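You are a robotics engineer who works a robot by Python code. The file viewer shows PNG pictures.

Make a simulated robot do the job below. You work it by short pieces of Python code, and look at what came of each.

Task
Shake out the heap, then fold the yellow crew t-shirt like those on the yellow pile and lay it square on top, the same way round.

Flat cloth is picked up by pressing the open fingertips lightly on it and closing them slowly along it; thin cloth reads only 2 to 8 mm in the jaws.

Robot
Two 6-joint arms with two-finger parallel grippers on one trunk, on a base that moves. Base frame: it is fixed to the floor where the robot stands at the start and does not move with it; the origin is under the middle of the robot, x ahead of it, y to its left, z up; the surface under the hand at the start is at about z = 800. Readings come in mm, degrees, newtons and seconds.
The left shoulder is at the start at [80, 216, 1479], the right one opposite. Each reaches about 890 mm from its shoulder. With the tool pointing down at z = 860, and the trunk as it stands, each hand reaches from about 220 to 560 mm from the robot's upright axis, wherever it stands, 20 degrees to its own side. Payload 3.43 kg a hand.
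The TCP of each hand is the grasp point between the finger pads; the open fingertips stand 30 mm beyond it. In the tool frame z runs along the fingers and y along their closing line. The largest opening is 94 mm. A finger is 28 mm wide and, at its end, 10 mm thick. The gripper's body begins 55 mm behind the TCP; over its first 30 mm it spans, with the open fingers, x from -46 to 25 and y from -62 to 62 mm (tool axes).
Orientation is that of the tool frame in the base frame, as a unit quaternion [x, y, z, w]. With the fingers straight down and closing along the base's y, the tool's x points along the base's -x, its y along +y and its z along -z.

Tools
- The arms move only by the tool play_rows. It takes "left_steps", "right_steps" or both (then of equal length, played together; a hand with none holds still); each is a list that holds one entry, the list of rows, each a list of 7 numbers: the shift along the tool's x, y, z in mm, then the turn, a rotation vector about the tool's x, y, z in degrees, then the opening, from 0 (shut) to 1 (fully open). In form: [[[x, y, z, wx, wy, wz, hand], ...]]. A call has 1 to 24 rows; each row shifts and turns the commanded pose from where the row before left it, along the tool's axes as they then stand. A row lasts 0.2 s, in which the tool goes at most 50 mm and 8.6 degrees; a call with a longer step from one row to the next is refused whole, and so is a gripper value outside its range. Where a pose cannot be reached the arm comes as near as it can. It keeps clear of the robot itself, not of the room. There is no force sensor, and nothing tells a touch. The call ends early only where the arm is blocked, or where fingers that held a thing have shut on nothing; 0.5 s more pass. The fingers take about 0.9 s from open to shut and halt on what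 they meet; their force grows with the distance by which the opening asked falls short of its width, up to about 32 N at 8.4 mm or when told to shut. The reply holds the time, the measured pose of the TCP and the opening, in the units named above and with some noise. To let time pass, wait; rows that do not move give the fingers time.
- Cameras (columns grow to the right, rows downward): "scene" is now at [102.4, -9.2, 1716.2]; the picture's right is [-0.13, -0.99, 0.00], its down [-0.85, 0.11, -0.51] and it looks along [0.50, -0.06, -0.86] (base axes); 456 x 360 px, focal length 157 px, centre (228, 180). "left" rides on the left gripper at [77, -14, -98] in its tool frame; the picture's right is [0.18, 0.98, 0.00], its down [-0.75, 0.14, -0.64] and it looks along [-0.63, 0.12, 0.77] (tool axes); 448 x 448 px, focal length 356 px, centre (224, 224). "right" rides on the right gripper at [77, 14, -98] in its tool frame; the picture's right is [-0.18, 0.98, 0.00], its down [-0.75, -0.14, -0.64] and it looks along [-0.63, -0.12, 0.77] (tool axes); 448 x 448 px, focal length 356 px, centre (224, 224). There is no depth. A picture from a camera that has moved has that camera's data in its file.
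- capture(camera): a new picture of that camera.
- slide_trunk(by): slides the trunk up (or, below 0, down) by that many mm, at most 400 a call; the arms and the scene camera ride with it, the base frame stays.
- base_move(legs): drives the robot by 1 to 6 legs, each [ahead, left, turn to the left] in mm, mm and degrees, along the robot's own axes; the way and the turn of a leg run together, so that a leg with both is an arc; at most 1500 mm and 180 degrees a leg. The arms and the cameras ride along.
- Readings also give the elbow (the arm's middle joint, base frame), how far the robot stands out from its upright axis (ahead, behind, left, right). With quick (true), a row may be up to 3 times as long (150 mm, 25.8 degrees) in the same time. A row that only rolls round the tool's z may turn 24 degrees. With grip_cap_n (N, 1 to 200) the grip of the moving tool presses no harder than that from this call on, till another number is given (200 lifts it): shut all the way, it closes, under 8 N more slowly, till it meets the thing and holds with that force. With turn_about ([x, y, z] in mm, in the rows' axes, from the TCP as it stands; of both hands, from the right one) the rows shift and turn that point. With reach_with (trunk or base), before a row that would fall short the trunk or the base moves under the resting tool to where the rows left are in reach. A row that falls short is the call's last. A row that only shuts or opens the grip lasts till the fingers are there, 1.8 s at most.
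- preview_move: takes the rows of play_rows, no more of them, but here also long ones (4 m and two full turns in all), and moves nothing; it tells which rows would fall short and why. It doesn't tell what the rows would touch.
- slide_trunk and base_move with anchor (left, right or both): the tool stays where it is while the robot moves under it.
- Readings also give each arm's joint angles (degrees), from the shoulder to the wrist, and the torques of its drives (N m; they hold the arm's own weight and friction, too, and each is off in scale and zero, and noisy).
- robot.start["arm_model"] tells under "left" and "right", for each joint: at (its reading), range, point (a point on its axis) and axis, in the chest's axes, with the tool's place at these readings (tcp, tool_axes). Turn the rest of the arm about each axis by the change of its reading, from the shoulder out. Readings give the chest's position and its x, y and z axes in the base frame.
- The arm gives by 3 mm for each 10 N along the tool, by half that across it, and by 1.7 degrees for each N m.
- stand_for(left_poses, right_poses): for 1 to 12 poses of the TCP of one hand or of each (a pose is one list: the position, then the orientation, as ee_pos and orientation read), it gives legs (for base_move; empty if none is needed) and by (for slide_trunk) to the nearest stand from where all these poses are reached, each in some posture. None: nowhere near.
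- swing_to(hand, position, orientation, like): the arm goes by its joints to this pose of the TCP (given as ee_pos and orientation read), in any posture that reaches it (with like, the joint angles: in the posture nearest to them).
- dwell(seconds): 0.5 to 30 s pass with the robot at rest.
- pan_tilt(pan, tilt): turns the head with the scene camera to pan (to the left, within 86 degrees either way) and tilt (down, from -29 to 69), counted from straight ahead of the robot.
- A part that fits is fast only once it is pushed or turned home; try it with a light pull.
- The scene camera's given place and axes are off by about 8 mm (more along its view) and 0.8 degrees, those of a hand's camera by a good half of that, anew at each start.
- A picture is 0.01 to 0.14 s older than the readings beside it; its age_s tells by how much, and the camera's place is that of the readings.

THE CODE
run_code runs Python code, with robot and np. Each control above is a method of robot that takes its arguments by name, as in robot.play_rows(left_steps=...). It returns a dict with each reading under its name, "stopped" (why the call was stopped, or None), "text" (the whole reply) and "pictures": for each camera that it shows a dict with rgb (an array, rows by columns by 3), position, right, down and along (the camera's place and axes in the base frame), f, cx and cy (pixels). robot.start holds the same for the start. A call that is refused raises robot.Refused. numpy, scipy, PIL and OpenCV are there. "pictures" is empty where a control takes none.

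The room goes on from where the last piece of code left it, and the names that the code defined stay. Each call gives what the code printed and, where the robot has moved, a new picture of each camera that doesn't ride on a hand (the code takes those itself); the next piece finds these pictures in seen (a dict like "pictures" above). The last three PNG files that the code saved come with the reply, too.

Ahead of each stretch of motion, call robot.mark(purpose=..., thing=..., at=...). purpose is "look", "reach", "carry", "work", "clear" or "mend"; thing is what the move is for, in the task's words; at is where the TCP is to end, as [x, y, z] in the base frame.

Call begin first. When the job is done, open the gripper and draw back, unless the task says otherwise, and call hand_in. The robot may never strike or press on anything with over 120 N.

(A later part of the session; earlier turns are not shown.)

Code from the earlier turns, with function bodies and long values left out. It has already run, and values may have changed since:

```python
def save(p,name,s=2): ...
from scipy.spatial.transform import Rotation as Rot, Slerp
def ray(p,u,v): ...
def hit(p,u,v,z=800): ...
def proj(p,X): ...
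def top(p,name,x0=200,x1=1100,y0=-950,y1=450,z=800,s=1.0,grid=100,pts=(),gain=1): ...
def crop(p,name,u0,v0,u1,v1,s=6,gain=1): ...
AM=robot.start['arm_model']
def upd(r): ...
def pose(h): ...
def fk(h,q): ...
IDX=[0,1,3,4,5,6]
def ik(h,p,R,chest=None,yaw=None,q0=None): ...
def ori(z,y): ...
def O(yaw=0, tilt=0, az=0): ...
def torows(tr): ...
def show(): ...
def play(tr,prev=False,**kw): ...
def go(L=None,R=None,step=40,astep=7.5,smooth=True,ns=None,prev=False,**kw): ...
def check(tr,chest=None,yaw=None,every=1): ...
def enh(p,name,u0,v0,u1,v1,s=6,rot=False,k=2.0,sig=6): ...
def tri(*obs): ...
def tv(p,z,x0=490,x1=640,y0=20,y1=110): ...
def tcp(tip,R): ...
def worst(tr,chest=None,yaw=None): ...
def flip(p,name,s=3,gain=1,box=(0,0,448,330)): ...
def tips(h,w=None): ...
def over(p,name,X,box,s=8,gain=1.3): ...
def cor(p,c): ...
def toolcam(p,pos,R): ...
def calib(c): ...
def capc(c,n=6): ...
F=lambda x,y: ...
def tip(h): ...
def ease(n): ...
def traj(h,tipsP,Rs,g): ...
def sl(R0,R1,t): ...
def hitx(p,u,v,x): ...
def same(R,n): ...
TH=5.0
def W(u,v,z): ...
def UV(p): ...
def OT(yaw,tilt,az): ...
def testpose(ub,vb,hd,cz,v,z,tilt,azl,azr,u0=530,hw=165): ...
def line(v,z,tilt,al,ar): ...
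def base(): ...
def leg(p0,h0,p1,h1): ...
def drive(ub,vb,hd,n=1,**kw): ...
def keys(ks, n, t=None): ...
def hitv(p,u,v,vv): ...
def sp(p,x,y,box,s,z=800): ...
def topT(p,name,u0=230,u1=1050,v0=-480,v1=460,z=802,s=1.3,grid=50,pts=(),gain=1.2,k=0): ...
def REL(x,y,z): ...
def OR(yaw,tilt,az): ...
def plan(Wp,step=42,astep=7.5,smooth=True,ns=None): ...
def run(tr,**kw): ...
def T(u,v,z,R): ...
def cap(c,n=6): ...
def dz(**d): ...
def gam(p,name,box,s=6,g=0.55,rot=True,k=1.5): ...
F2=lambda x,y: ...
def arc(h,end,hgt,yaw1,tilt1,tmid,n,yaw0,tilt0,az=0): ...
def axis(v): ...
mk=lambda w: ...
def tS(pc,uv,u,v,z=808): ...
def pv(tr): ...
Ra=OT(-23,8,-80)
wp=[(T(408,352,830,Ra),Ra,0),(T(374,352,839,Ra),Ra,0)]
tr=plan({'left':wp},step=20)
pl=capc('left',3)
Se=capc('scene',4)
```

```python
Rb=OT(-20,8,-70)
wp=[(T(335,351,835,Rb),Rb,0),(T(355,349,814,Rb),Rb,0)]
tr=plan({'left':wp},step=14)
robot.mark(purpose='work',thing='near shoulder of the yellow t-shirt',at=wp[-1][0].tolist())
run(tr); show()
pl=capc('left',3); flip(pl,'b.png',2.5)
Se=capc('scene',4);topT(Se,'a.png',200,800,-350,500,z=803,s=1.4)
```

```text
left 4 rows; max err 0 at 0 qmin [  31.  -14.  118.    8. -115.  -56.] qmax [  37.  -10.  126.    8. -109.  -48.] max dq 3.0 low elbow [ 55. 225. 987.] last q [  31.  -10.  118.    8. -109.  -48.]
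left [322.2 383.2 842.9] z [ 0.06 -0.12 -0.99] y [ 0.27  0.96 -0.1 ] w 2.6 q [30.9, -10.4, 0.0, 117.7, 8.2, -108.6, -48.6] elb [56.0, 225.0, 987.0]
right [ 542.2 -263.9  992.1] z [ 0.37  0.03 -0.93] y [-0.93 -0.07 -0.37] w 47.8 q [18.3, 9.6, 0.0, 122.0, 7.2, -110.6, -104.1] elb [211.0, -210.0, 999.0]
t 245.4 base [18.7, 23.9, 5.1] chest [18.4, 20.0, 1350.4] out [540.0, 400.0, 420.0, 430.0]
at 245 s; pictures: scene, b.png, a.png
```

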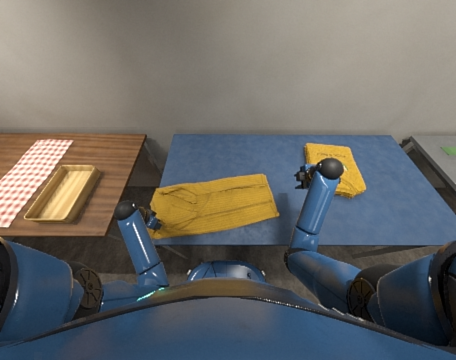

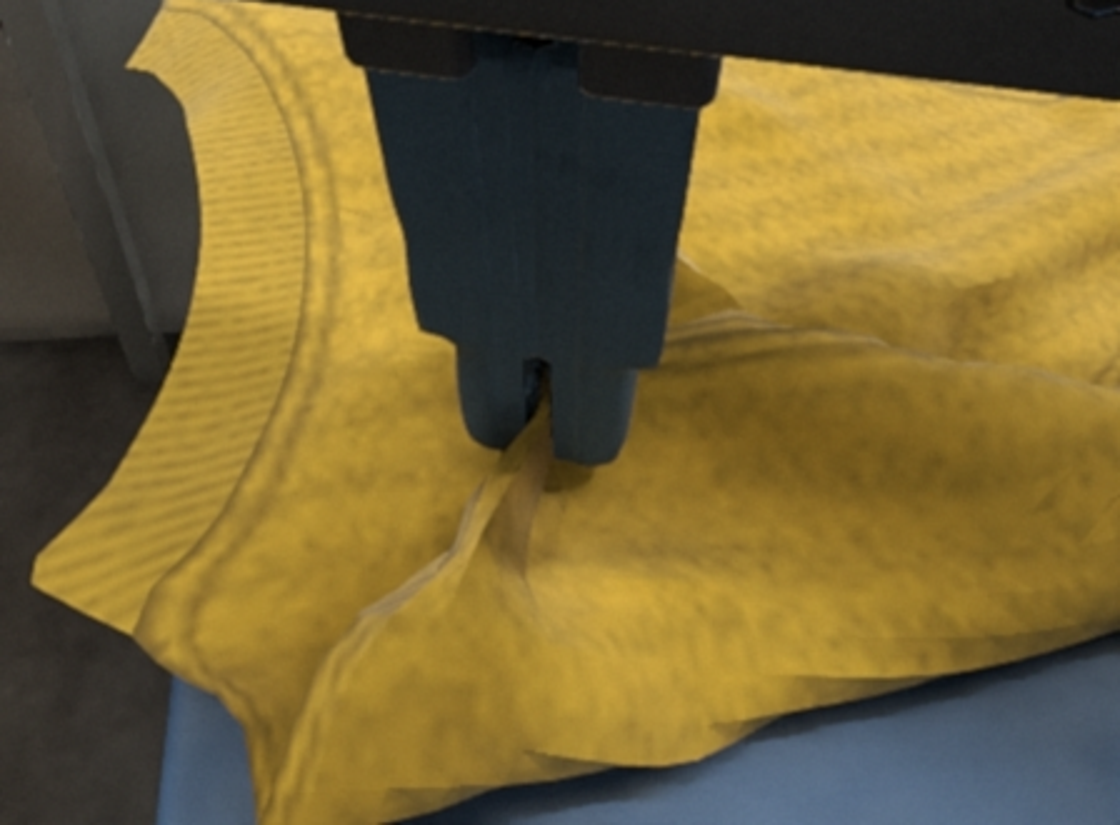

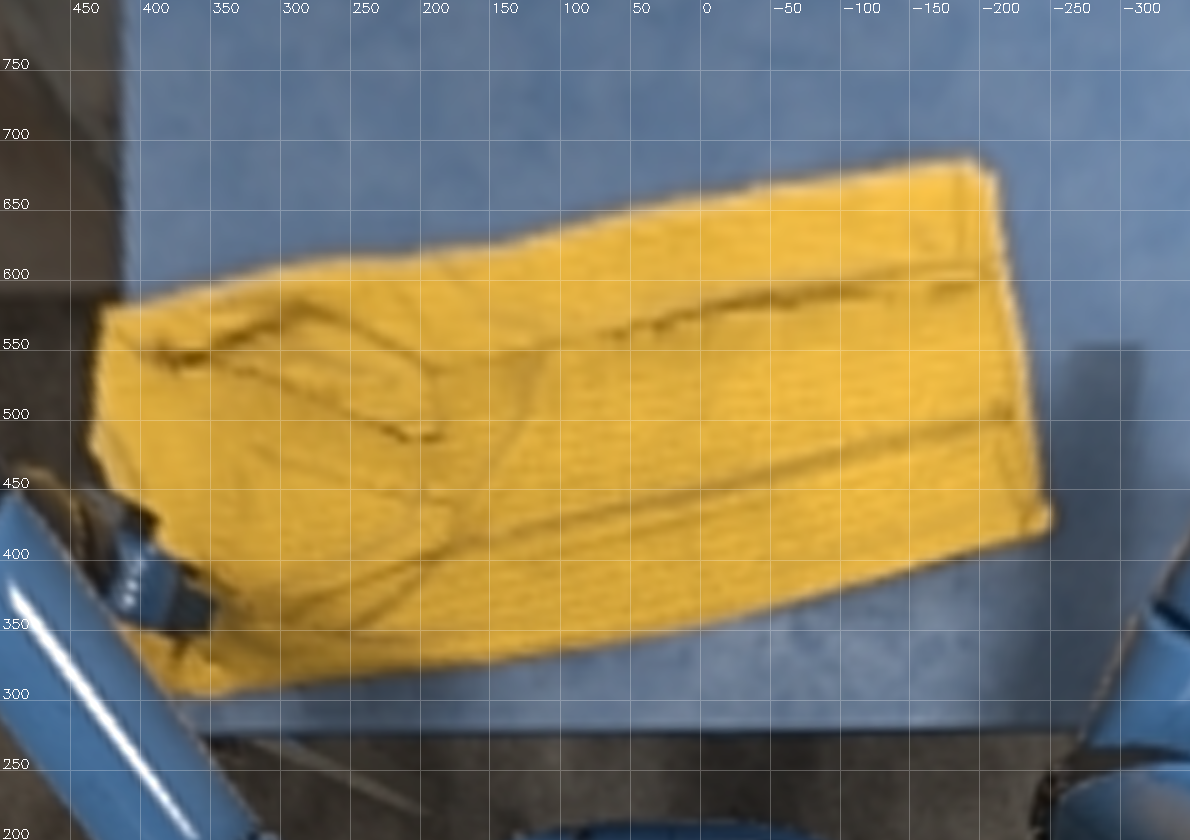

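```python
for h in AM: print(h,AM[h]['range'])
def chk(ub,vb,hd,cz,pl_,pr_,Rl_,Rr_,lab=''):
    ch=W(ub,vb,cz); C=Rot.from_euler('z',hd+TH,degrees=True).inv(); s=lab
    for h,p,R,q0 in(('left',pl_,Rl_,[0,10,0,100,0,-100,0]),('right',pr_,Rr_,[0,10,0,100,0,-100,-120])):
        q,e,pts=ik(h,T(*p,R),R,ch,hd+TH,q0)
        s+=' | %s e%.0f %s elb%s'%(h[0],e,q[IDX].round(0).astype(int),C.apply(pts[3]-ch).round(0).astype(int)[:2])
    print(s)
for hd in (35,50,65):
  for cz in (1350,):
    print('hd',hd,'cz',cz)
    for dv in (150,250,350,450,550):
        chk(50,-240-dv,hd,cz,(445,-240,802),(652,-205,802),OT(10,12,100),OT(190,12,100),'hem dv%d'%dv)
    for dv in (250,350,450,550):
        chk(50,70-dv,hd,cz,(390,70,1050),(597,105,1050),OT(10,35,70),OT(190,35,70),'apex dv%d'%dv)
    for dv in (250,350,450,550):
        chk(20,350-dv,hd,cz,(340,350,815),(547,385,815),OT(10,0,100),OT(190,0,100),'end dv%d'%dv)
```

```text
left [[-107.0, 107.0], [-66.0, 124.0], [0.0, 0.0], [2.0, 147.0], [-164.0, 164.0], [-115.0, 115.0], [-172.0, 172.0]]
right [[-107.0, 107.0], [-66.0, 124.0], [0.0, 0.0], [2.0, 147.0], [-164.0, 164.0], [-115.0, 115.0], [-172.0, 172.0]]
hd 35 cz 1350
hem dv150 | l e0 [ -50   20   79  -11 -103   23] elb[182  95] | r e0 [   3   24   73   11  -92 -157] elb[ 259 -224]
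hem dv250 | l e0 [ -38   17   82  -12 -102   10] elb[193 128] | r e0 [  -6   36   52   10  -82 -150] elb[ 321 -190]
hem dv350 | l e0 [-25  18  81 -12 -99  -2] elb[215 152] | r e19 [ -13   57   12   11  -61 -146] elb[ 396 -142]
hem dv450 | l e0 [-14  23  74 -12 -94 -12] elb[250 174] | r e80 [ -19   59   12   10  -56 -140] elb[ 392 -110]
hem dv550 | l e0 [ -4  32  60 -11 -87 -21] elb[301 201] | r e147 [ -23   60   12    9  -52 -135] elb[386 -85]
apex dv250 | l e56 [ -50   10  125  -44 -115   -4] elb[145 138] | r e0 [  -8   24  113   16 -105 -139] elb[ 260 -191]
apex dv350 | l e29 [ -35   12  127  -38 -115  -16] elb[170 154] | r e0 [ -16   33   96   11  -96 -134] elb[ 301 -151]
apex dv450 | l e4 [ -19   17  125  -31 -115  -26] elb[211 170] | r e0 [ -22   45   73    7  -84 -131] elb[ 342 -107]
apex dv550 | l e0 [  -5   22  117  -23 -109  -33] elb[248 200] | r e0 [ -27   66   31    5  -63 -129] elb[389 -57]
end dv250 | l e0 [ -31    4  103    0 -107    6] elb[136 182] | r e0 [ -16   31   65    0  -95 -139] elb[ 288 -156]
end dv350 | l e0 [ -16    8   99    0 -106   -9] elb[161 192] | r e2 [ -22   58   12    0  -71 -133] elb[384 -94]
end dv450 | l e0 [  -4   14   90    0 -104  -21] elb[204 207] | r e68 [ -26   60   12    0  -66 -129] elb[378 -68]
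end dv550 | l e0 [  6  24  75   0 -99 -31] elb[260 234] | r e139 [ -30   62   12    0  -61 -125] elb[372 -48]
hd 50 cz 1350
hem dv150 | l e0 [-61  29  64 -11 -97  20] elb[181  35] | r e0 [  21   15   86   11  -97 -160] elb[ 200 -263]
hem dv250 | l e0 [-50  27  67 -12 -96   9] elb[208  65] | r e0 [  11   25   71   11  -90 -151] elb[ 260 -252]
hem dv350 | l e0 [-39  29  64 -12 -93  -2] elb[242  85] | r e0 [   4   39   46   10  -79 -145] elb[ 337 -232]
hem dv450 | l e0 [-29  35  54 -12 -87 -11] elb[289 101] | r e33 [  -3   57   12   10  -59 -141] elb[ 405 -201]
hem dv550 | l e0 [-20  49  27 -12 -73 -17] elb[361 115] | r e99 [  -8   59   12    9  -55 -136] elb[ 407 -172]
apex dv250 | l e36 [ -60   19  115  -42 -115   -6] elb[157  81] | r e0 [  10   17  124   18 -110 -139] elb[ 222 -241]
apex dv350 | l e11 [ -47   21  116  -36 -115  -16] elb[193  96] | r e0 [   0   26  110   12 -102 -134] elb[ 272 -216]
apex dv450 | l e0 [ -33   24  113  -30 -111  -24] elb[233 116] | r e0 [  -7   36   91    8  -93 -130] elb[ 323 -186]
apex dv550 | l e0 [ -21   29  104  -23 -104  -30] elb[274 140] | r e0 [ -12   50   64    5  -79 -127] elb[ 375 -153]
end dv250 | l e0 [ -43   13   91    0 -104    3] elb[167 133] | r e0 [   1   20   82    0 -102 -141] elb[ 239 -217]
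end dv350 | l e0 [ -31   17   86    0 -103   -9] elb[201 143] | r e0 [  -6   35   57    0  -92 -134] elb[ 317 -190]
end dv450 | l e0 [-20  24  75   0 -99 -20] elb[250 153] | r e21 [ -11   59   12    0  -69 -129] elb[ 403 -152]
end dv550 | l e0 [-11  35  57   0 -92 -29] elb[314 170] | r e91 [ -15   61   12    0  -65 -125] elb[ 403 -130]
hd 65 cz 1350
hem dv150 | l e0 [-71  38  48 -12 -90  17] elb[162 -25] | r e0 [  43    9   94   12 -100 -165] elb[ 149 -279]
hem dv250 | l e0 [-61  38  49 -12 -88   7] elb[201  -5] | r e0 [  31   17   83   11  -95 -155] elb[ 200 -288]
hem dv350 | l e0 [-51  42  41 -12 -82  -2] elb[250   4] | r e0 [  22   28   66   10  -87 -147] elb[ 267 -291]
hem dv450 | l e6 [-42  57  12 -13 -66  -8] elb[319  -1] | r e0 [  15   47   32   10  -71 -142] elb[ 360 -290]
hem dv550 | l e41 [-34  58  12 -12 -63 -17] elb[350  33] | r e54 [   9   58   12    9  -57 -138] elb[ 403 -268]
apex dv250 | l e12 [ -70   27  106  -39 -115   -8] elb[148  29] | r e0 [  32   12  133   22 -114 -142] elb[ 175 -275]
apex dv350 | l e0 [ -58   28  105  -33 -112  -16] elb[190  43] | r e0 [  19   20  121   14 -107 -136] elb[ 228 -268]
apex dv450 | l e0 [ -46   31  100  -27 -106  -23] elb[234  58] | r e0 [  11   29  104    9  -99 -132] elb[ 285 -255]
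apex dv550 | l e0 [-35  37  90 -22 -98 -28] elb[282  73] | r e0 [   5   41   83    6  -89 -128] elb[ 342 -237]
end dv250 | l e0 [ -55   22   78    0 -101    0] elb[178  76] | r e0 [  19   12   94    0 -105 -144] elb[ 183 -252]
end dv350 | l e0 [-44  27  71   0 -98 -11] elb[222  79] | r e0 [  11   24   75    0  -99 -136] elb[ 259 -252]
end dv450 | l e0 [-34  36  56   0 -92 -21] elb[280  79] | r e0 [   6   42   44    0  -86 -131] elb[ 349 -242]
end dv550 | l e2 [-26  58  12   0 -70 -29] elb[373  71] | r e45 [   1   60   12    0  -68 -126] elb[ 411 -223]
at 245 s; pictures: none, as the robot has not moved
```

```python
AX=np.array([-np.sin(np.radians(10)),np.cos(np.radians(10)),0])
hl=np.array([450,-234,802.]); hr=np.array([652,-202,802.])
Z=np.array([0,0,1.])
for hd,dvs in ((20,(40,90)),(30,(110,160)),(40,(190,240)),(50,(260,300))):
  for dv in dvs:
    for cz in (1320,):
        print('hd',hd,'dv',dv,'cz',cz)
        ub=60;vb=hl[1]-dv
        chk(ub,vb,hd,cz,hl,hr,OT(10,10,100),OT(190,10,100),' A')
        chk(ub,vb,hd,cz,hl+30*AX+190*Z,hr+30*AX+190*Z,OT(10,35,30),OT(190,25,80),' B')
        chk(ub,vb,hd,cz,hl+170*AX+10*Z,hr+170*AX+10*Z,OT(10,0,30),OT(190,0,80),' D')
```

```text
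hd 20 dv 40 cz 1320
 A | l e0 [ -50   17   88   -8 -112   38] elb[171 107] | r e0 [  -5   23   79   10 -100 -163] elb[ 257 -201]
 B | l e14 [ -60   10  126  -38 -115   27] elb[129 129] | r e7 [  -3   27  105   23 -115 -154] elb[ 276 -205]
 D | l e0 [ -24    2  110    0 -112   14] elb[128 195] | r e0 [ -25   41   51    0  -92 -145] elb[ 322 -102]
hd 20 dv 90 cz 1320
 A | l e0 [ -44   13   93   -9 -112   31] elb[166 131] | r e0 [ -10   27   73    9  -96 -159] elb[ 276 -182]
 B | l e9 [ -54    7  132  -35 -115   22] elb[127 152] | r e0 [  -9   30  101   21 -113 -150] elb[ 292 -184]
 D | l e0 [ -16    2  110    0 -112    6] elb[131 201] | r e0 [ -28   54   26    0  -80 -142] elb[358 -66]
hd 30 dv 110 cz 1320
 A | l e0 [ -50   18   87   -9 -110   27] elb[175 103] | r e0 [   0   22   80    9  -99 -158] elb[ 252 -214]
 B | l e0 [ -57   11  127  -32 -114   17] elb[137 128] | r e2 [   1   26  107   21 -115 -148] elb[ 274 -218]
 D | l e0 [ -23    9  102    0 -111    3] elb[165 180] | r e0 [ -20   44   45    0  -89 -140] elb[ 343 -121]
hd 30 dv 160 cz 1320
 A | l e0 [ -44   16   90  -10 -110   21] elb[176 123] | r e0 [  -5   27   73    9  -96 -153] elb[ 277 -197]
 B | l e0 [ -49    8  131  -28 -112   12] elb[139 148] | r e0 [  -5   30  101   19 -112 -145] elb[ 292 -199]
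 D | l e0 [ -16   10  100    0 -111   -4] elb[177 188] | r e7 [ -23   61   12    0  -73 -137] elb[388 -86]
hd 40 dv 190 cz 1320
 A | l e0 [ -48   21   83  -10 -107   15] elb[188  95] | r e0 [   3   24   79    9  -98 -152] elb[ 258 -226]
 B | l e0 [ -51   12  126  -23 -108    7] elb[151 130] | r e0 [   4   27  106   19 -113 -144] elb[ 278 -230]
 D | l e0 [ -22   18   90    0 -108   -8] elb[215 161] | r e0 [ -14   53   28    0  -81 -136] elb[ 383 -139]
hd 40 dv 240 cz 1320
 A | l e0 [ -42   20   84  -10 -106    9] elb[197 110] | r e0 [  -1   29   70    9  -94 -148] elb[ 288 -212]
 B | l e0 [ -42   11  127  -19 -107    2] elb[159 144] | r e0 [  -1   31   99   16 -109 -141] elb[ 300 -213]
 D | l e0 [ -16   21   85    0 -106  -14] elb[236 170] | r e27 [ -17   61   12    0  -71 -133] elb[ 401 -119]
hd 50 dv 260 cz 1320
 A | l e0 [ -48   26   75  -10 -102    6] elb[209  73] | r e0 [   9   25   76    9  -96 -148] elb[ 263 -246]
 B | l e0 [ -47   16  120  -15 -103   -1] elb[173 117] | r e0 [  10   28  104   17 -112 -140] elb[ 281 -249]
 D | l e0 [ -24   29   72    0 -101  -16] elb[269 130] | r e9 [  -7   61   12    0  -72 -133] elb[ 412 -174]
hd 50 dv 300 cz 1320
 A | l e0 [ -43   27   74  -10 -101    1] elb[222  82] | r e0 [   6   30   69    8  -93 -145] elb[ 291 -238]
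 B | l e0 [ -41   17  119  -12 -102   -5] elb[185 125] | r e0 [   6   32   98   15 -108 -139] elb[ 301 -239]
 D | l e0 [-21  32  67   0 -99 -19] elb[291 137] | r e36 [  -9   62   12    0  -71 -131] elb[ 412 -163]
at 245 s; pictures: none, as the robot has not moved
```

```python
def here(p,R,ub,vb,hd,dzc=0):
    # map a TCP pose meant for stand (ub,vb,hd) to the same pose relative to the present stand
    b,h0=base(); Q=Rot.from_euler('z',h0-(hd+TH),degrees=True); o=W(ub,vb,0)
    return Q.apply(np.array(p)-o)+[b[0],b[1],dzc],Q*R
def pvlong(Wp):
    st={}
    for h,w in Wp.items():
        P=np.array([pose(h)[0]]+[a[0] for a in w]); Rs=Rot.concatenate([pose(h)[1]]+[a[1] for a in w])
        st[h+'_steps']=[torows((P,Rs,np.full(len(P),.4)))]
    return robot.preview_move(**st)['text'][:400]
ub,vb,hd=50,-444,40
seqL=[(hl+90*Z,OT(10,18,50)),(hl,OT(10,8,100)),(hl+10*AX+100*Z,OT(10,20,45)),(hl+30*AX+190*Z,OT(10,33,35)),(hl+110*AX+110*Z,OT(10,18,35)),(hl+165*AX+10*Z,OT(10,6,-80))]
seqR=[(hr+90*Z,OT(190,14,70)),(hr,OT(190,8,100)),(hr+10*AX+100*Z,OT(190,15,70)),(hr+30*AX+190*Z,OT(190,25,60)),(hr+110*AX+110*Z,OT(190,18,40)),(hr+165*AX+10*Z,OT(190,15,-10))]
for a,b in zip(seqL,seqR): chk(ub,vb,hd,1350,a[0],b[0],a[1],b[1])
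up=(pose('left')[0]+[40,0,70],OT(-15,20,0))
print(pvlong({'left':[up]+[here(T(*p,R),R,ub,vb,hd) for p,R in seqL],'right':[pose('right')]+[here(T(*p,R),R,ub,vb,hd) for p,R in seqR]}))
```

```text
| l e0 [ -48   16  100  -16 -105   13] elb[168 116] | r e0 [   2   24   89    7 -100 -150] elb[ 260 -221]
 | l e0 [ -45   21   77   -8 -100   13] elb[197 100] | r e0 [   2   28   67    7  -91 -151] elb[ 281 -221]
 | l e0 [ -47   14  104  -16 -105   11] elb[164 125] | r e0 [   1   24   89    8 -101 -149] elb[ 263 -218]
 | l e0 [ -48   12  120  -23 -106    6] elb[154 134] | r e0 [  -1   25  103    8 -104 -145] elb[ 266 -213]
 | l e0 [ -31   12  109   -8 -105   -2] elb[175 157] | r e0 [ -12   31   79   -4  -93 -139] elb[ 295 -170]
 | l e0 [ -18   20   80    6 -102  -11] elb[233 166] | r e5 [ -19   57   12  -15  -65 -125] elb[ 386 -108]
right hand would fall short: row 7 (row 7: the arm is stretched; short by 6.0 mm and 1.0 degrees; the last pose is in reach with the trunk moved by -50.0 mm; with reach_with the robot looks for a place from which the rows are in reach)
at 245 s; pictures: scene
```

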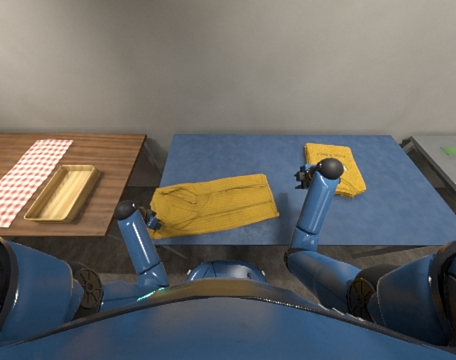

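```python
ub,vb,hd=50,-440,40
RL0=OT(10,16,50); RR0=OT(190,13,70)
pL=here(T(*(hl+115*Z),RL0),RL0,ub,vb,hd); pR=here(T(*(hr+115*Z),RR0),RR0,ub,vb,hd)
p0,R0=pose('left')
Ru=OT(-20,12,-30)
wl=[(p0,R0,.22),(p0+[4,0,4],R0,.22),(T(372,345,860,Ru),Ru,.3),(T(440,200,915,OT(-25,20,-20)),OT(-25,20,-20),.42),(pL[0],pL[1],.42)]
q0,Q0=pose('right')
wr=[(q0,Q0,.5),(q0,Q0,.5),(q0,Q0,.5),((q0+pR[0])/2,Slerp([0,1],Rot.concatenate([Q0,pR[1]]))(.5),.45),(pR[0],pR[1],.42)]
tr=plan({'left':wl,'right':wr},ns=[2,1,2,5,8])
robot.mark(purpose='clear',thing='near shoulder of the yellow t-shirt',at=pL[0].tolist())
run(tr); show()
Se=capc('scene',4);topT(Se,'a.png',200,800,-350,500,z=803,s=1.4)
```

```text
left 18 rows; max err 0 at 10 qmin [ -47.  -12.  103.  -14. -111.  -49.] qmax [  31.   17.  133.   12. -105.   11.] max dq 8.0 low elbow [ 72. 242. 986.] last q [ -47.   17.  103.  -14. -111.   11.]
right 18 rows; max err 0 at 17 qmin [   1.   10.   91.    7. -111. -149.] qmax [  18.   25.  122.    8. -105. -104.] max dq 5.0 low elbow [ 211. -210.  999.] last q [   1.   25.   91.    7. -105. -149.]
left off by [3.2 0.3 0.2] time: 251.1
left_ee_pos: [459.8, -37.9, 946.0]
left_orientation: [0.21, 0.968, 0.064, 0.121]
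left_gripper_width: 40.5
left_joint angles: [-47.0, 17.8, 0.0, 102.2, -14.3, -110.8, 11.5]
left_joint torques: [1.13, 12.7, -0.28, 7.88, -0.28, 0.04, -0.06]
left_elbow: [188.0, 144.0, 1017.0]
right_ee_pos: [
left [459.8 -37.9 946. ] z [ 0.26  0.07 -0.96] y [0.39 0.9  0.17] w 40.5 q [-47.0, 17.8, 0.0, 102.2, -14.3, -110.8, 11.5] elb [188.0, 144.0, 1017.0]
right [ 642.6 -130.2  946.6] z [ 0.19  0.13 -0.97] y [-0.4  -0.89 -0.2 ] w 40.0 q [1.4, 25.2, 0.0, 91.3, 7.2, -105.0, -148.9] elb [304.0, -176.0, 1038.0]
t 251.1 base [18.7, 23.9, 5.1] chest [18.6, 19.8, 1350.4] out [670.0, 400.0, 350.0, 340.0]
at 251 s; pictures: scene, a.png
```

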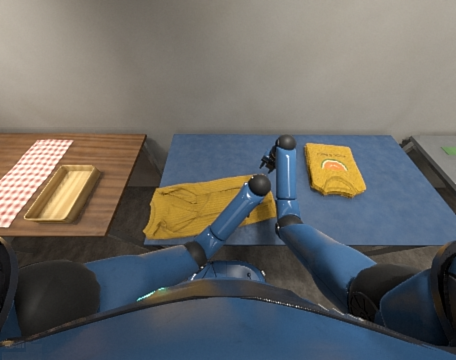

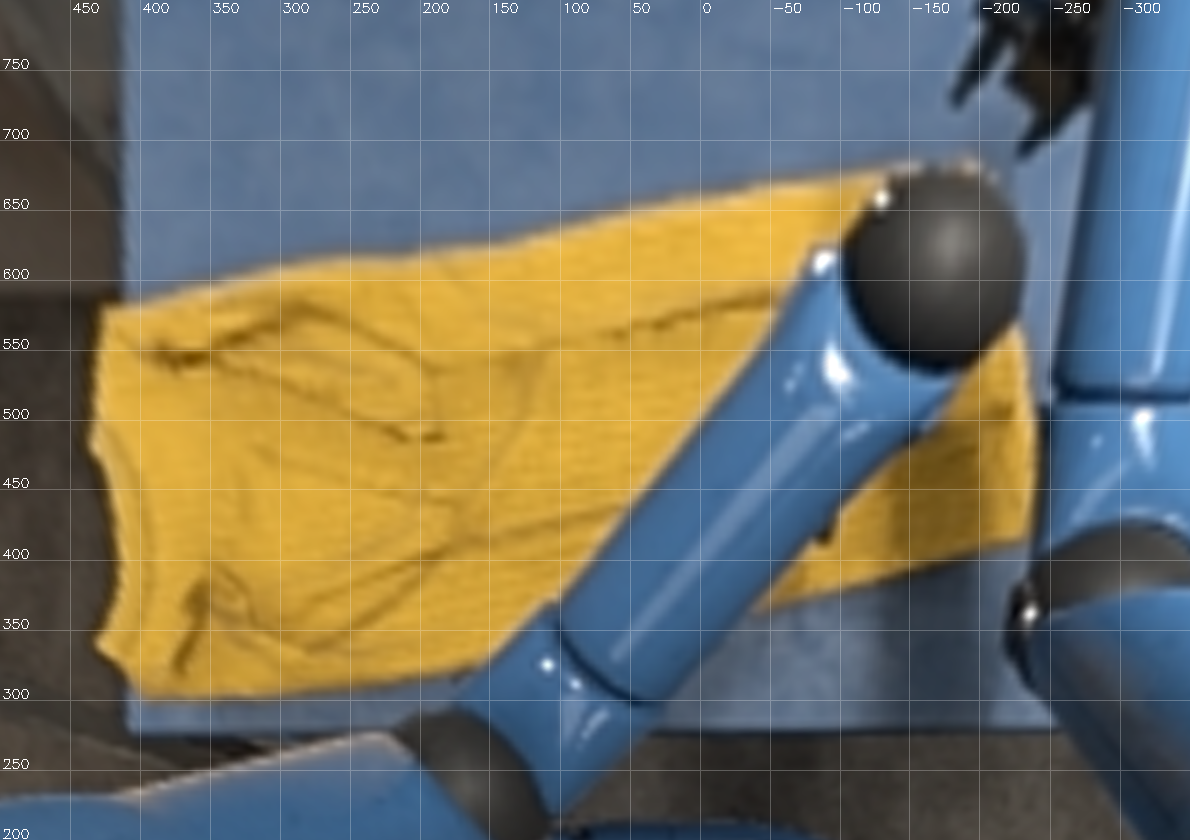

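```python
pl=capc('left',3); pr=capc('right',3)
topT(pl,'b.png',250,800,-300,450,z=803,s=1.4,gain=1)
topT(pr,'c.png',250,800,-300,450,z=803,s=1.4,gain=1)
Se=capc('scene',8)
topT(Se,'a.png',450,1000,-850,-400,z=841,s=2)
```

```text
at 251 s; pictures: b.png, c.png, a.png
```

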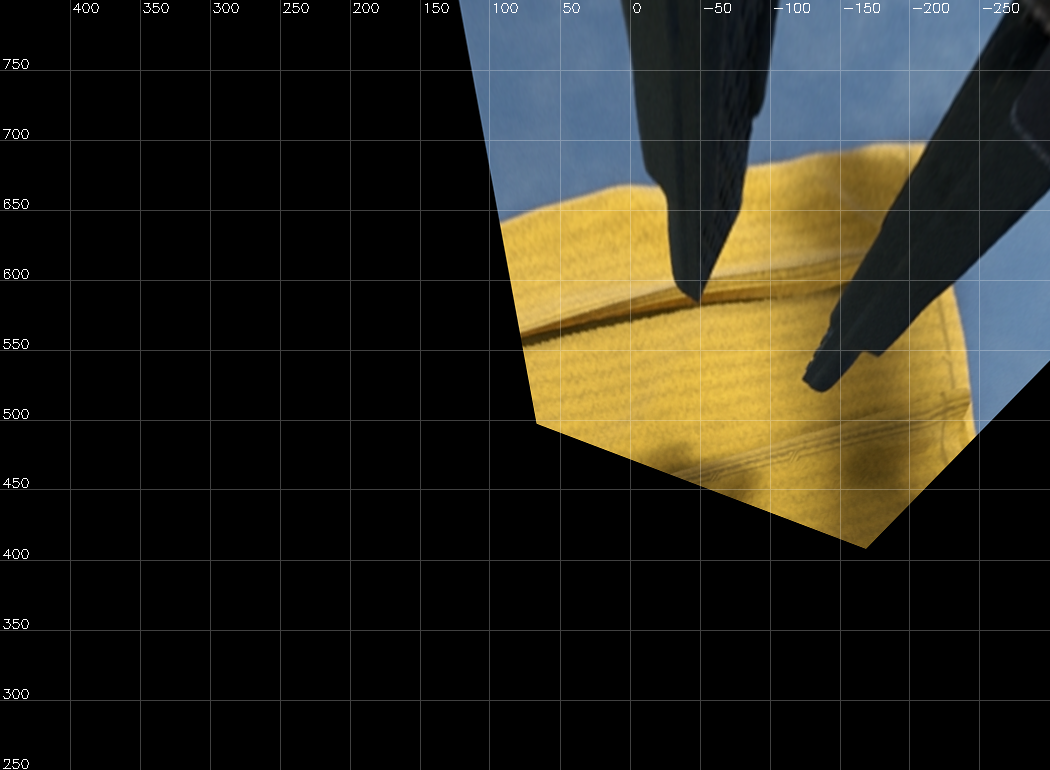

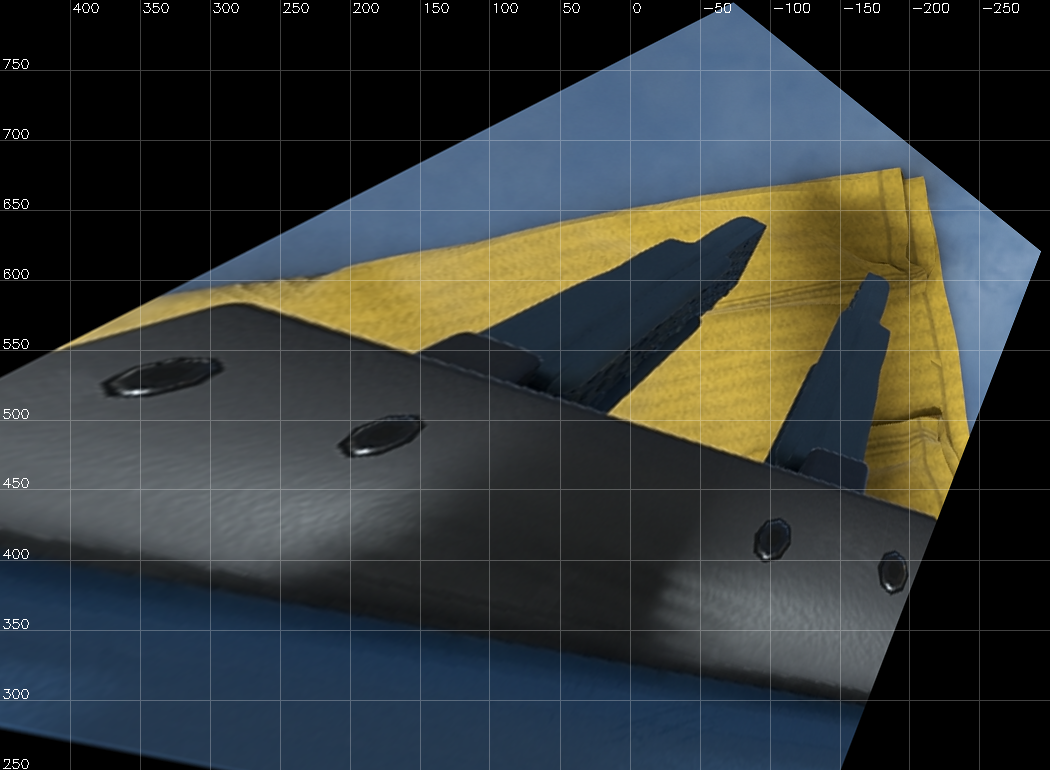

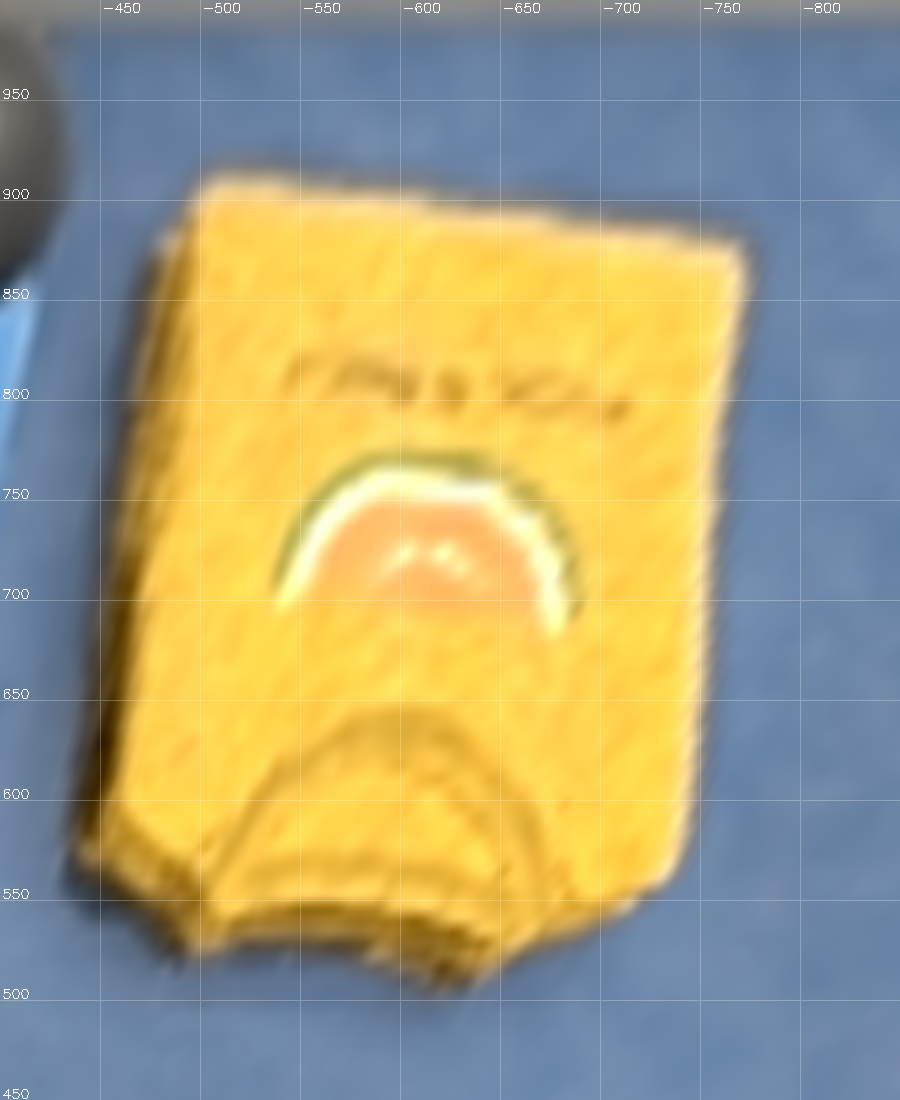

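```python
robot.mark(purpose='reach',thing='hem of the yellow t-shirt',at=T(*hl,OT(10,8,100)).tolist())
drive(50,-440,40)
upd(robot.slide_trunk(by=-35)); show(); print(UV(tip('left')),UV(tip('right')))
pl=capc('left',3); pr=capc('right',3)
topT(pl,'b.png',380,720,-330,-100,z=804,s=3,gain=1)
topT(pr,'c.png',380,720,-330,-100,z=804,s=3,gain=1)
```

```text
legs [[-134. -453.   40.]] stopped None -> uv [  47. -441.] hd 39.9
left [ 461.5 -197.4  911.6] z [ 0.16  0.23 -0.96] y [-0.28  0.94  0.18] w 40.5 q [-47.0, 17.9, 0.0, 102.1, -14.3, -110.7, 11.5] elb [136.0, -233.0, 982.0]
right [ 660.4 -150.6  912.5] z [ 0.06  0.22 -0.97] y [ 0.27 -0.94 -0.2 ] w 40.0 q [1.4, 25.2, 0.0, 91.3, 7.2, -105.0, -148.9] elb [431.0, -403.0, 1004.0]
t 255.8 base [85.1, -435.4, 44.8] chest [85.7, -436.5, 1315.9] out [670.0, 400.0, 340.0, 300.0]
[ 447.76722041 -230.54708987  882.74390066] [ 647.04094378 -201.10230464  883.29754264]
at 256 s; pictures: scene, b.png, c.png
```

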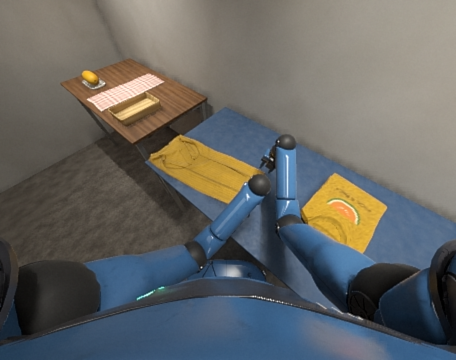

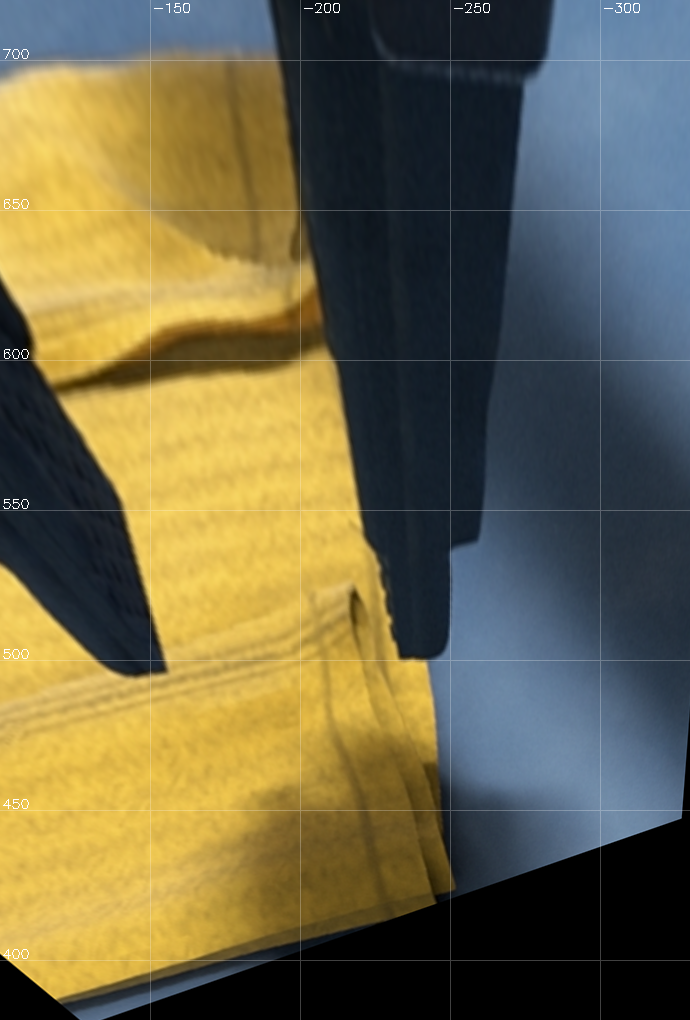

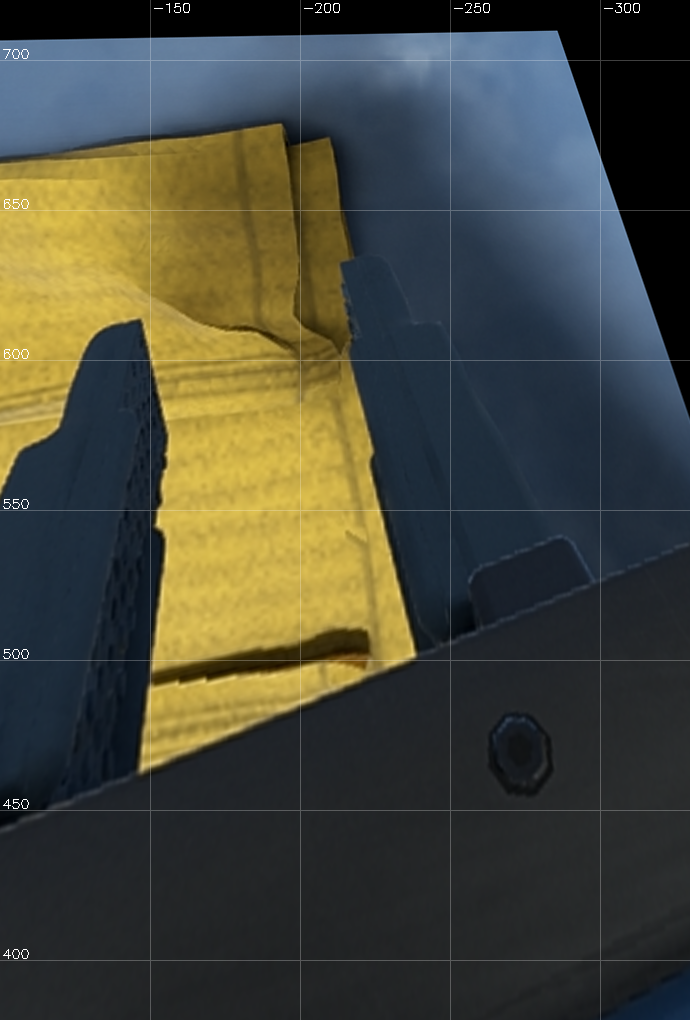

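```python
hl=np.array([449,-232,803.]); hr=np.array([647,-198,803.])
RLa=OT(10,7,100); RRa=OT(190,7,100)
robot.mark(purpose='reach',thing='hem of the yellow t-shirt',at=T(*hl,RLa).tolist())
tr=plan({'left':[(T(*(hl+22*Z),RLa),RLa,.5),(T(*hl,RLa),RLa,.5)],'right':[(T(*(hr+22*Z),RRa),RRa,.54),(T(*hr,RRa),RRa,.54)]},ns=[3,3])
run(tr); show(); print(UV(tip('left')),UV(tip('right')))
pl=capc('left',3); pr=capc('right',3); flip(pl,'b.png',2); flip(pr,'c.png',2)
```

```text
left 6 rows; max err 0 at 3 qmin [ -47.   18.   83.  -14. -111.   12.] qmax [ -44.   22.  102.   -7. -106.   12.] max dq 6.0 low elbow [ 136. -233.  982.] last q [ -44.   22.   83.   -7. -106.   12.]
right 6 rows; max err 0 at 6 qmin [   1.   25.   72.    6. -105. -150.] qmax [   1.   29.   91.    7.  -97. -149.] max dq 5.0 low elbow [ 431. -404. 1004.] last q [   1.   28.   72.    6.  -97. -150.]
left [ 468.2 -195.6  833.7] z [-0.03  0.11 -0.99] y [-0.25  0.96  0.12] w 47.4 q [-44.0, 21.7, 0.0, 82.9, -6.9, -106.2, 12.1] elb [158.0, -224.0, 993.0]
right [ 662.2 -144.3  833.9] z [-0.03  0.11 -0.99] y [ 0.26 -0.96 -0.12] w 50.8 q [0.7, 28.2, 0.0, 72.6, 6.0, -97.4, -150.0] elb [441.0, -390.0, 1014.0]
t 257.6 base [85.1, -435.4, 44.8] chest [85.1, -436.6, 1316.0] out [690.0, 400.0, 340.0, 300.0]
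[ 448.74260934 -232.15220899  803.91263919] [ 646.46417345 -197.95551454  804.11289373]
at 258 s; pictures: scene, b.png, c.png
```

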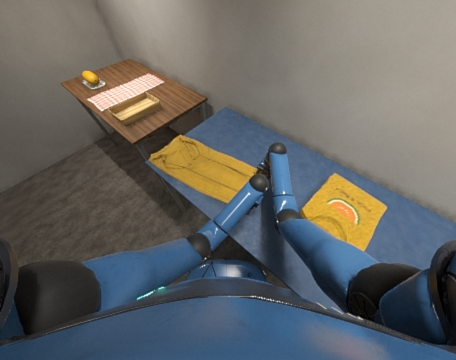

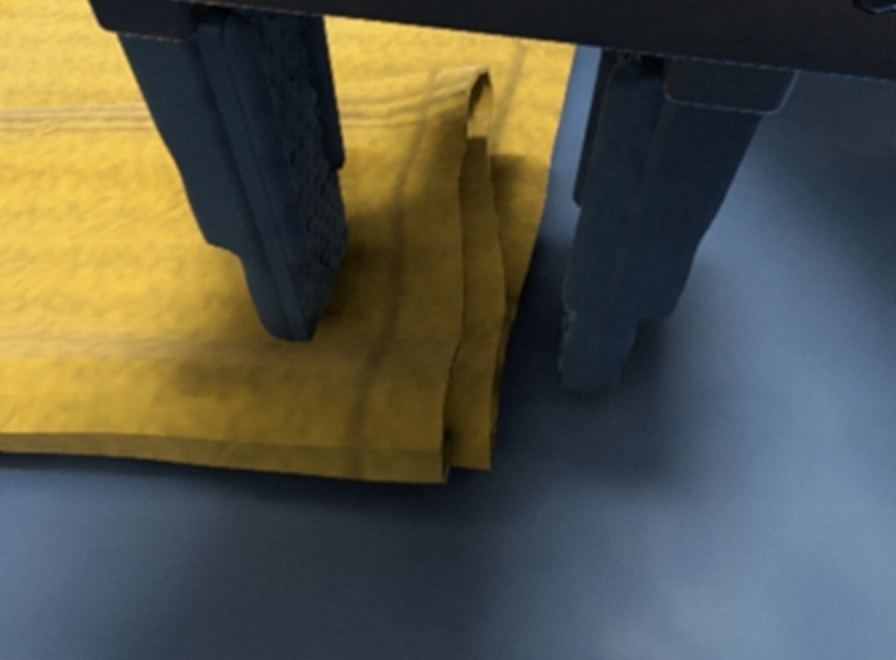

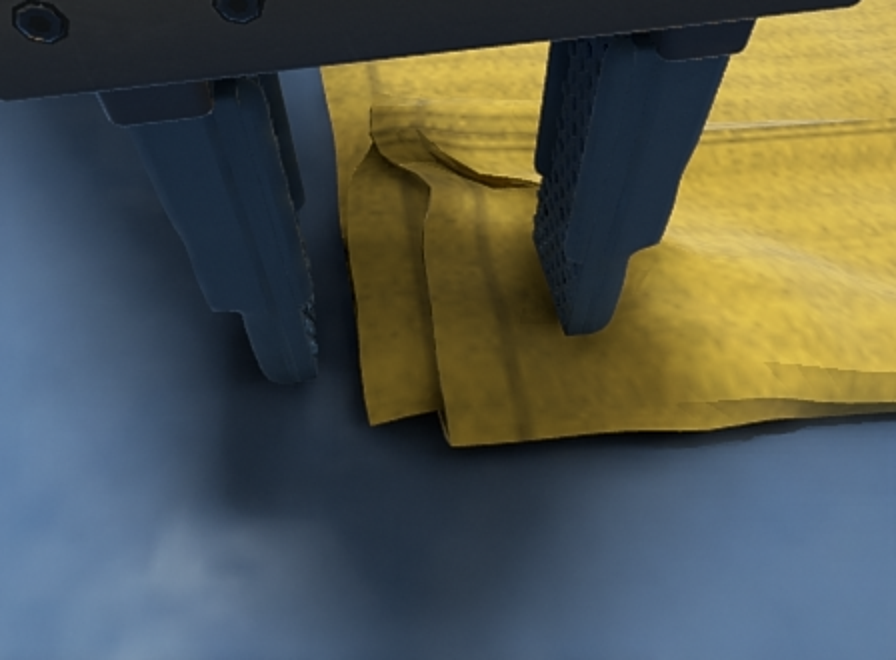

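```python
robot.mark(purpose='reach',thing='hem of the yellow t-shirt',at=T(*hl,RLa).tolist())
tr=plan({h:[(pose(h)[0]-[0,0,2.5],None,0),(None,None,0)] for h in('left','right')},ns=[6,1])
play(tr); show(); print(UV(tip('left')),UV(tip('right')))
pl=capc('left',3); pr=capc('right',3); flip(pl,'b.png',2); flip(pr,'c.png',2)
```

```text
left [ 468.5 -195.5  833.3] z [-0.03  0.12 -0.99] y [-0.25  0.96  0.12] w 4.1 q [-44.0, 21.8, 0.0, 82.5, -7.2, -106.0, 12.2] elb [159.0, -225.0, 993.0]
right [ 662.  -143.   833.4] z [-0.03  0.12 -0.99] y [ 0.26 -0.96 -0.13] w 6.1 q [0.8, 28.2, 0.0, 72.4, 6.6, -96.9, -149.9] elb [441.0, -391.0, 1014.0]
t 261.1 base [85.1, -435.3, 44.8] chest [84.4, -436.9, 1315.9] out [690.0, 400.0, 340.0, 300.0]
[ 449.04526966 -231.95994398  803.52698061] [ 646.37243465 -196.34379529  803.64980459]
at 261 s; pictures: scene, b.png, c.png
```

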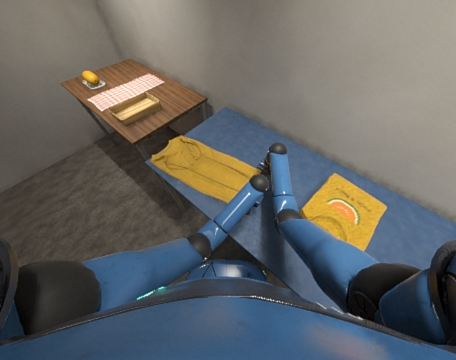

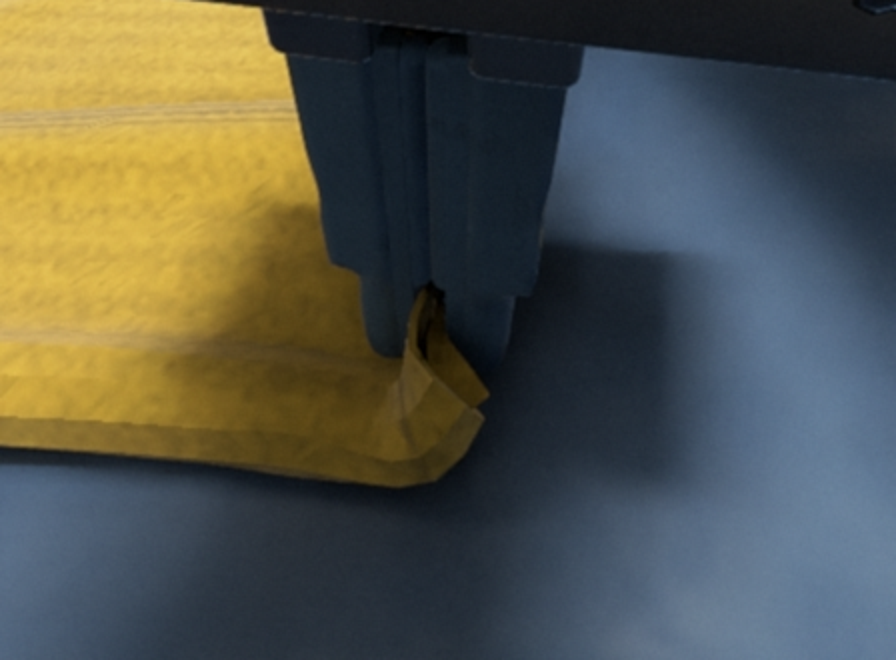

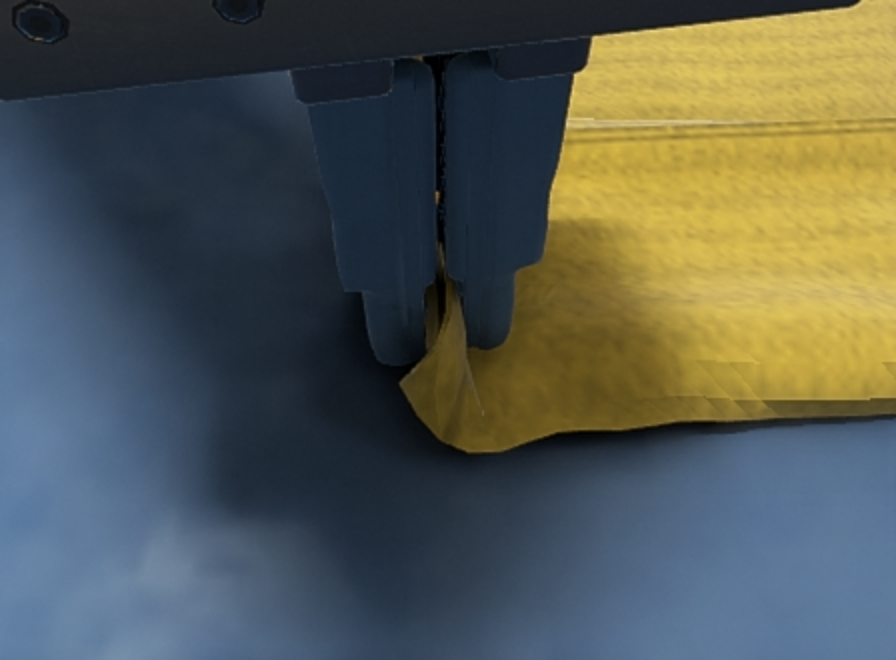

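```python
wl=[(T(*(hl-8*AX+40*Z),OT(10,10,80)),OT(10,10,80),0),(T(*(hl+0*AX+110*Z),OT(10,22,45)),OT(10,22,45),0),(T(*(hl+25*AX+192*Z),OT(10,33,35)),OT(10,33,35),0)]
wr=[(T(*(hr-8*AX+40*Z),OT(190,9,90)),OT(190,9,90),0),(T(*(hr+0*AX+110*Z),OT(190,16,70)),OT(190,16,70),0),(T(*(hr+25*AX+192*Z),OT(190,25,60)),OT(190,25,60),0)]
tr=plan({'left':wl,'right':wr},step=24)
robot.mark(purpose='work',thing='hem of the yellow t-shirt',at=wl[-1][0].tolist())
run(tr); show(); print(UV(tip('left')),UV(tip('right')))
pl=capc('left',3); pr=capc('right',3); flip(pl,'b.png',2); flip(pr,'c.png',2)
Se=capc('scene',6);topT(Se,'a.png',200,800,-350,500,z=803,s=1.4)
```

```text
left 9 rows; max err 0 at 5 qmin [ -49.   16.   83.  -24. -112.    4.] qmax [ -44.   22.  122.   -7. -106.   13.] max dq 6.0 low elbow [ 125. -237.  978.] last q [ -48.   16.  122.  -24. -112.    4.]
right 9 rows; max err 0 at 6 qmin [  -1.   26.   72.    6. -110. -150.] qmax [   2.   28.  106.    9.  -97. -145.] max dq 5.0 low elbow [ 433. -403. 1006.] last q [  -1.   28.  106.    9. -110. -145.]
left off by [ 0.3  1.4 -3.1] time: 264.2
left_ee_pos: [448.8, -176.9, 1017.1]
left_orientation: [-0.128, 0.95, 0.153, 0.238]
left_gripper_width: 4.1
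left_joint angles: [-48.3, 15.9, 0.0, 122.3, -23.8, -111.4, 4.7]
left_joint torques: [0.51, 12.41, 0.42, 6.26, -0.33, 0.44, -0.01]
left_elbow: [125.0, -235.0, 978.0]
right_ee_pos: 
right off by [ 0.3  2.  -4.1] time: 264.2
left_ee_pos: [448.8, -176.9, 1017.1]
left_orientation: [-0.128, 0.95, 0.153, 0.238]
left_gripper_width: 4.1
left_joint angles: [-48.3, 15.9, 0.0, 122.3, -23.8, -111.4, 4.7]
left_joint torques: [0.51, 12.41, 0.42, 6.26, -0.33, 0.44, -0.01]
left_elbow: [125.0, -235.0, 978.0]
right_ee_pos: 
left [ 448.8 -176.9 1017.1] z [ 0.41  0.35 -0.84] y [-0.32  0.92  0.23] w 4.1 q [-48.3, 15.9, 0.0, 122.3, -23.8, -111.4, 4.7] elb [125.0, -235.0, 978.0]
right [ 650.3 -126.2 1018.1] z [ 0.17  0.38 -0.91] y [ 0.29 -0.9  -0.32] w 6.0 q [-0.9, 28.0, 0.0, 105.5, 8.3, -110.1, -144.9] elb [436.0, -387.0, 1014.0]
t 264.2 base [85.1, -435.4, 44.8] chest [86.3, -436.2, 1315.8] out [660.0, 400.0, 340.0, 300.0]
[ 444.95164404 -205.90355085  991.90829121] [ 642.97172069 -171.61468973  990.78749275]
at 265 s; pictures: scene, b.png, c.png, a.png
```

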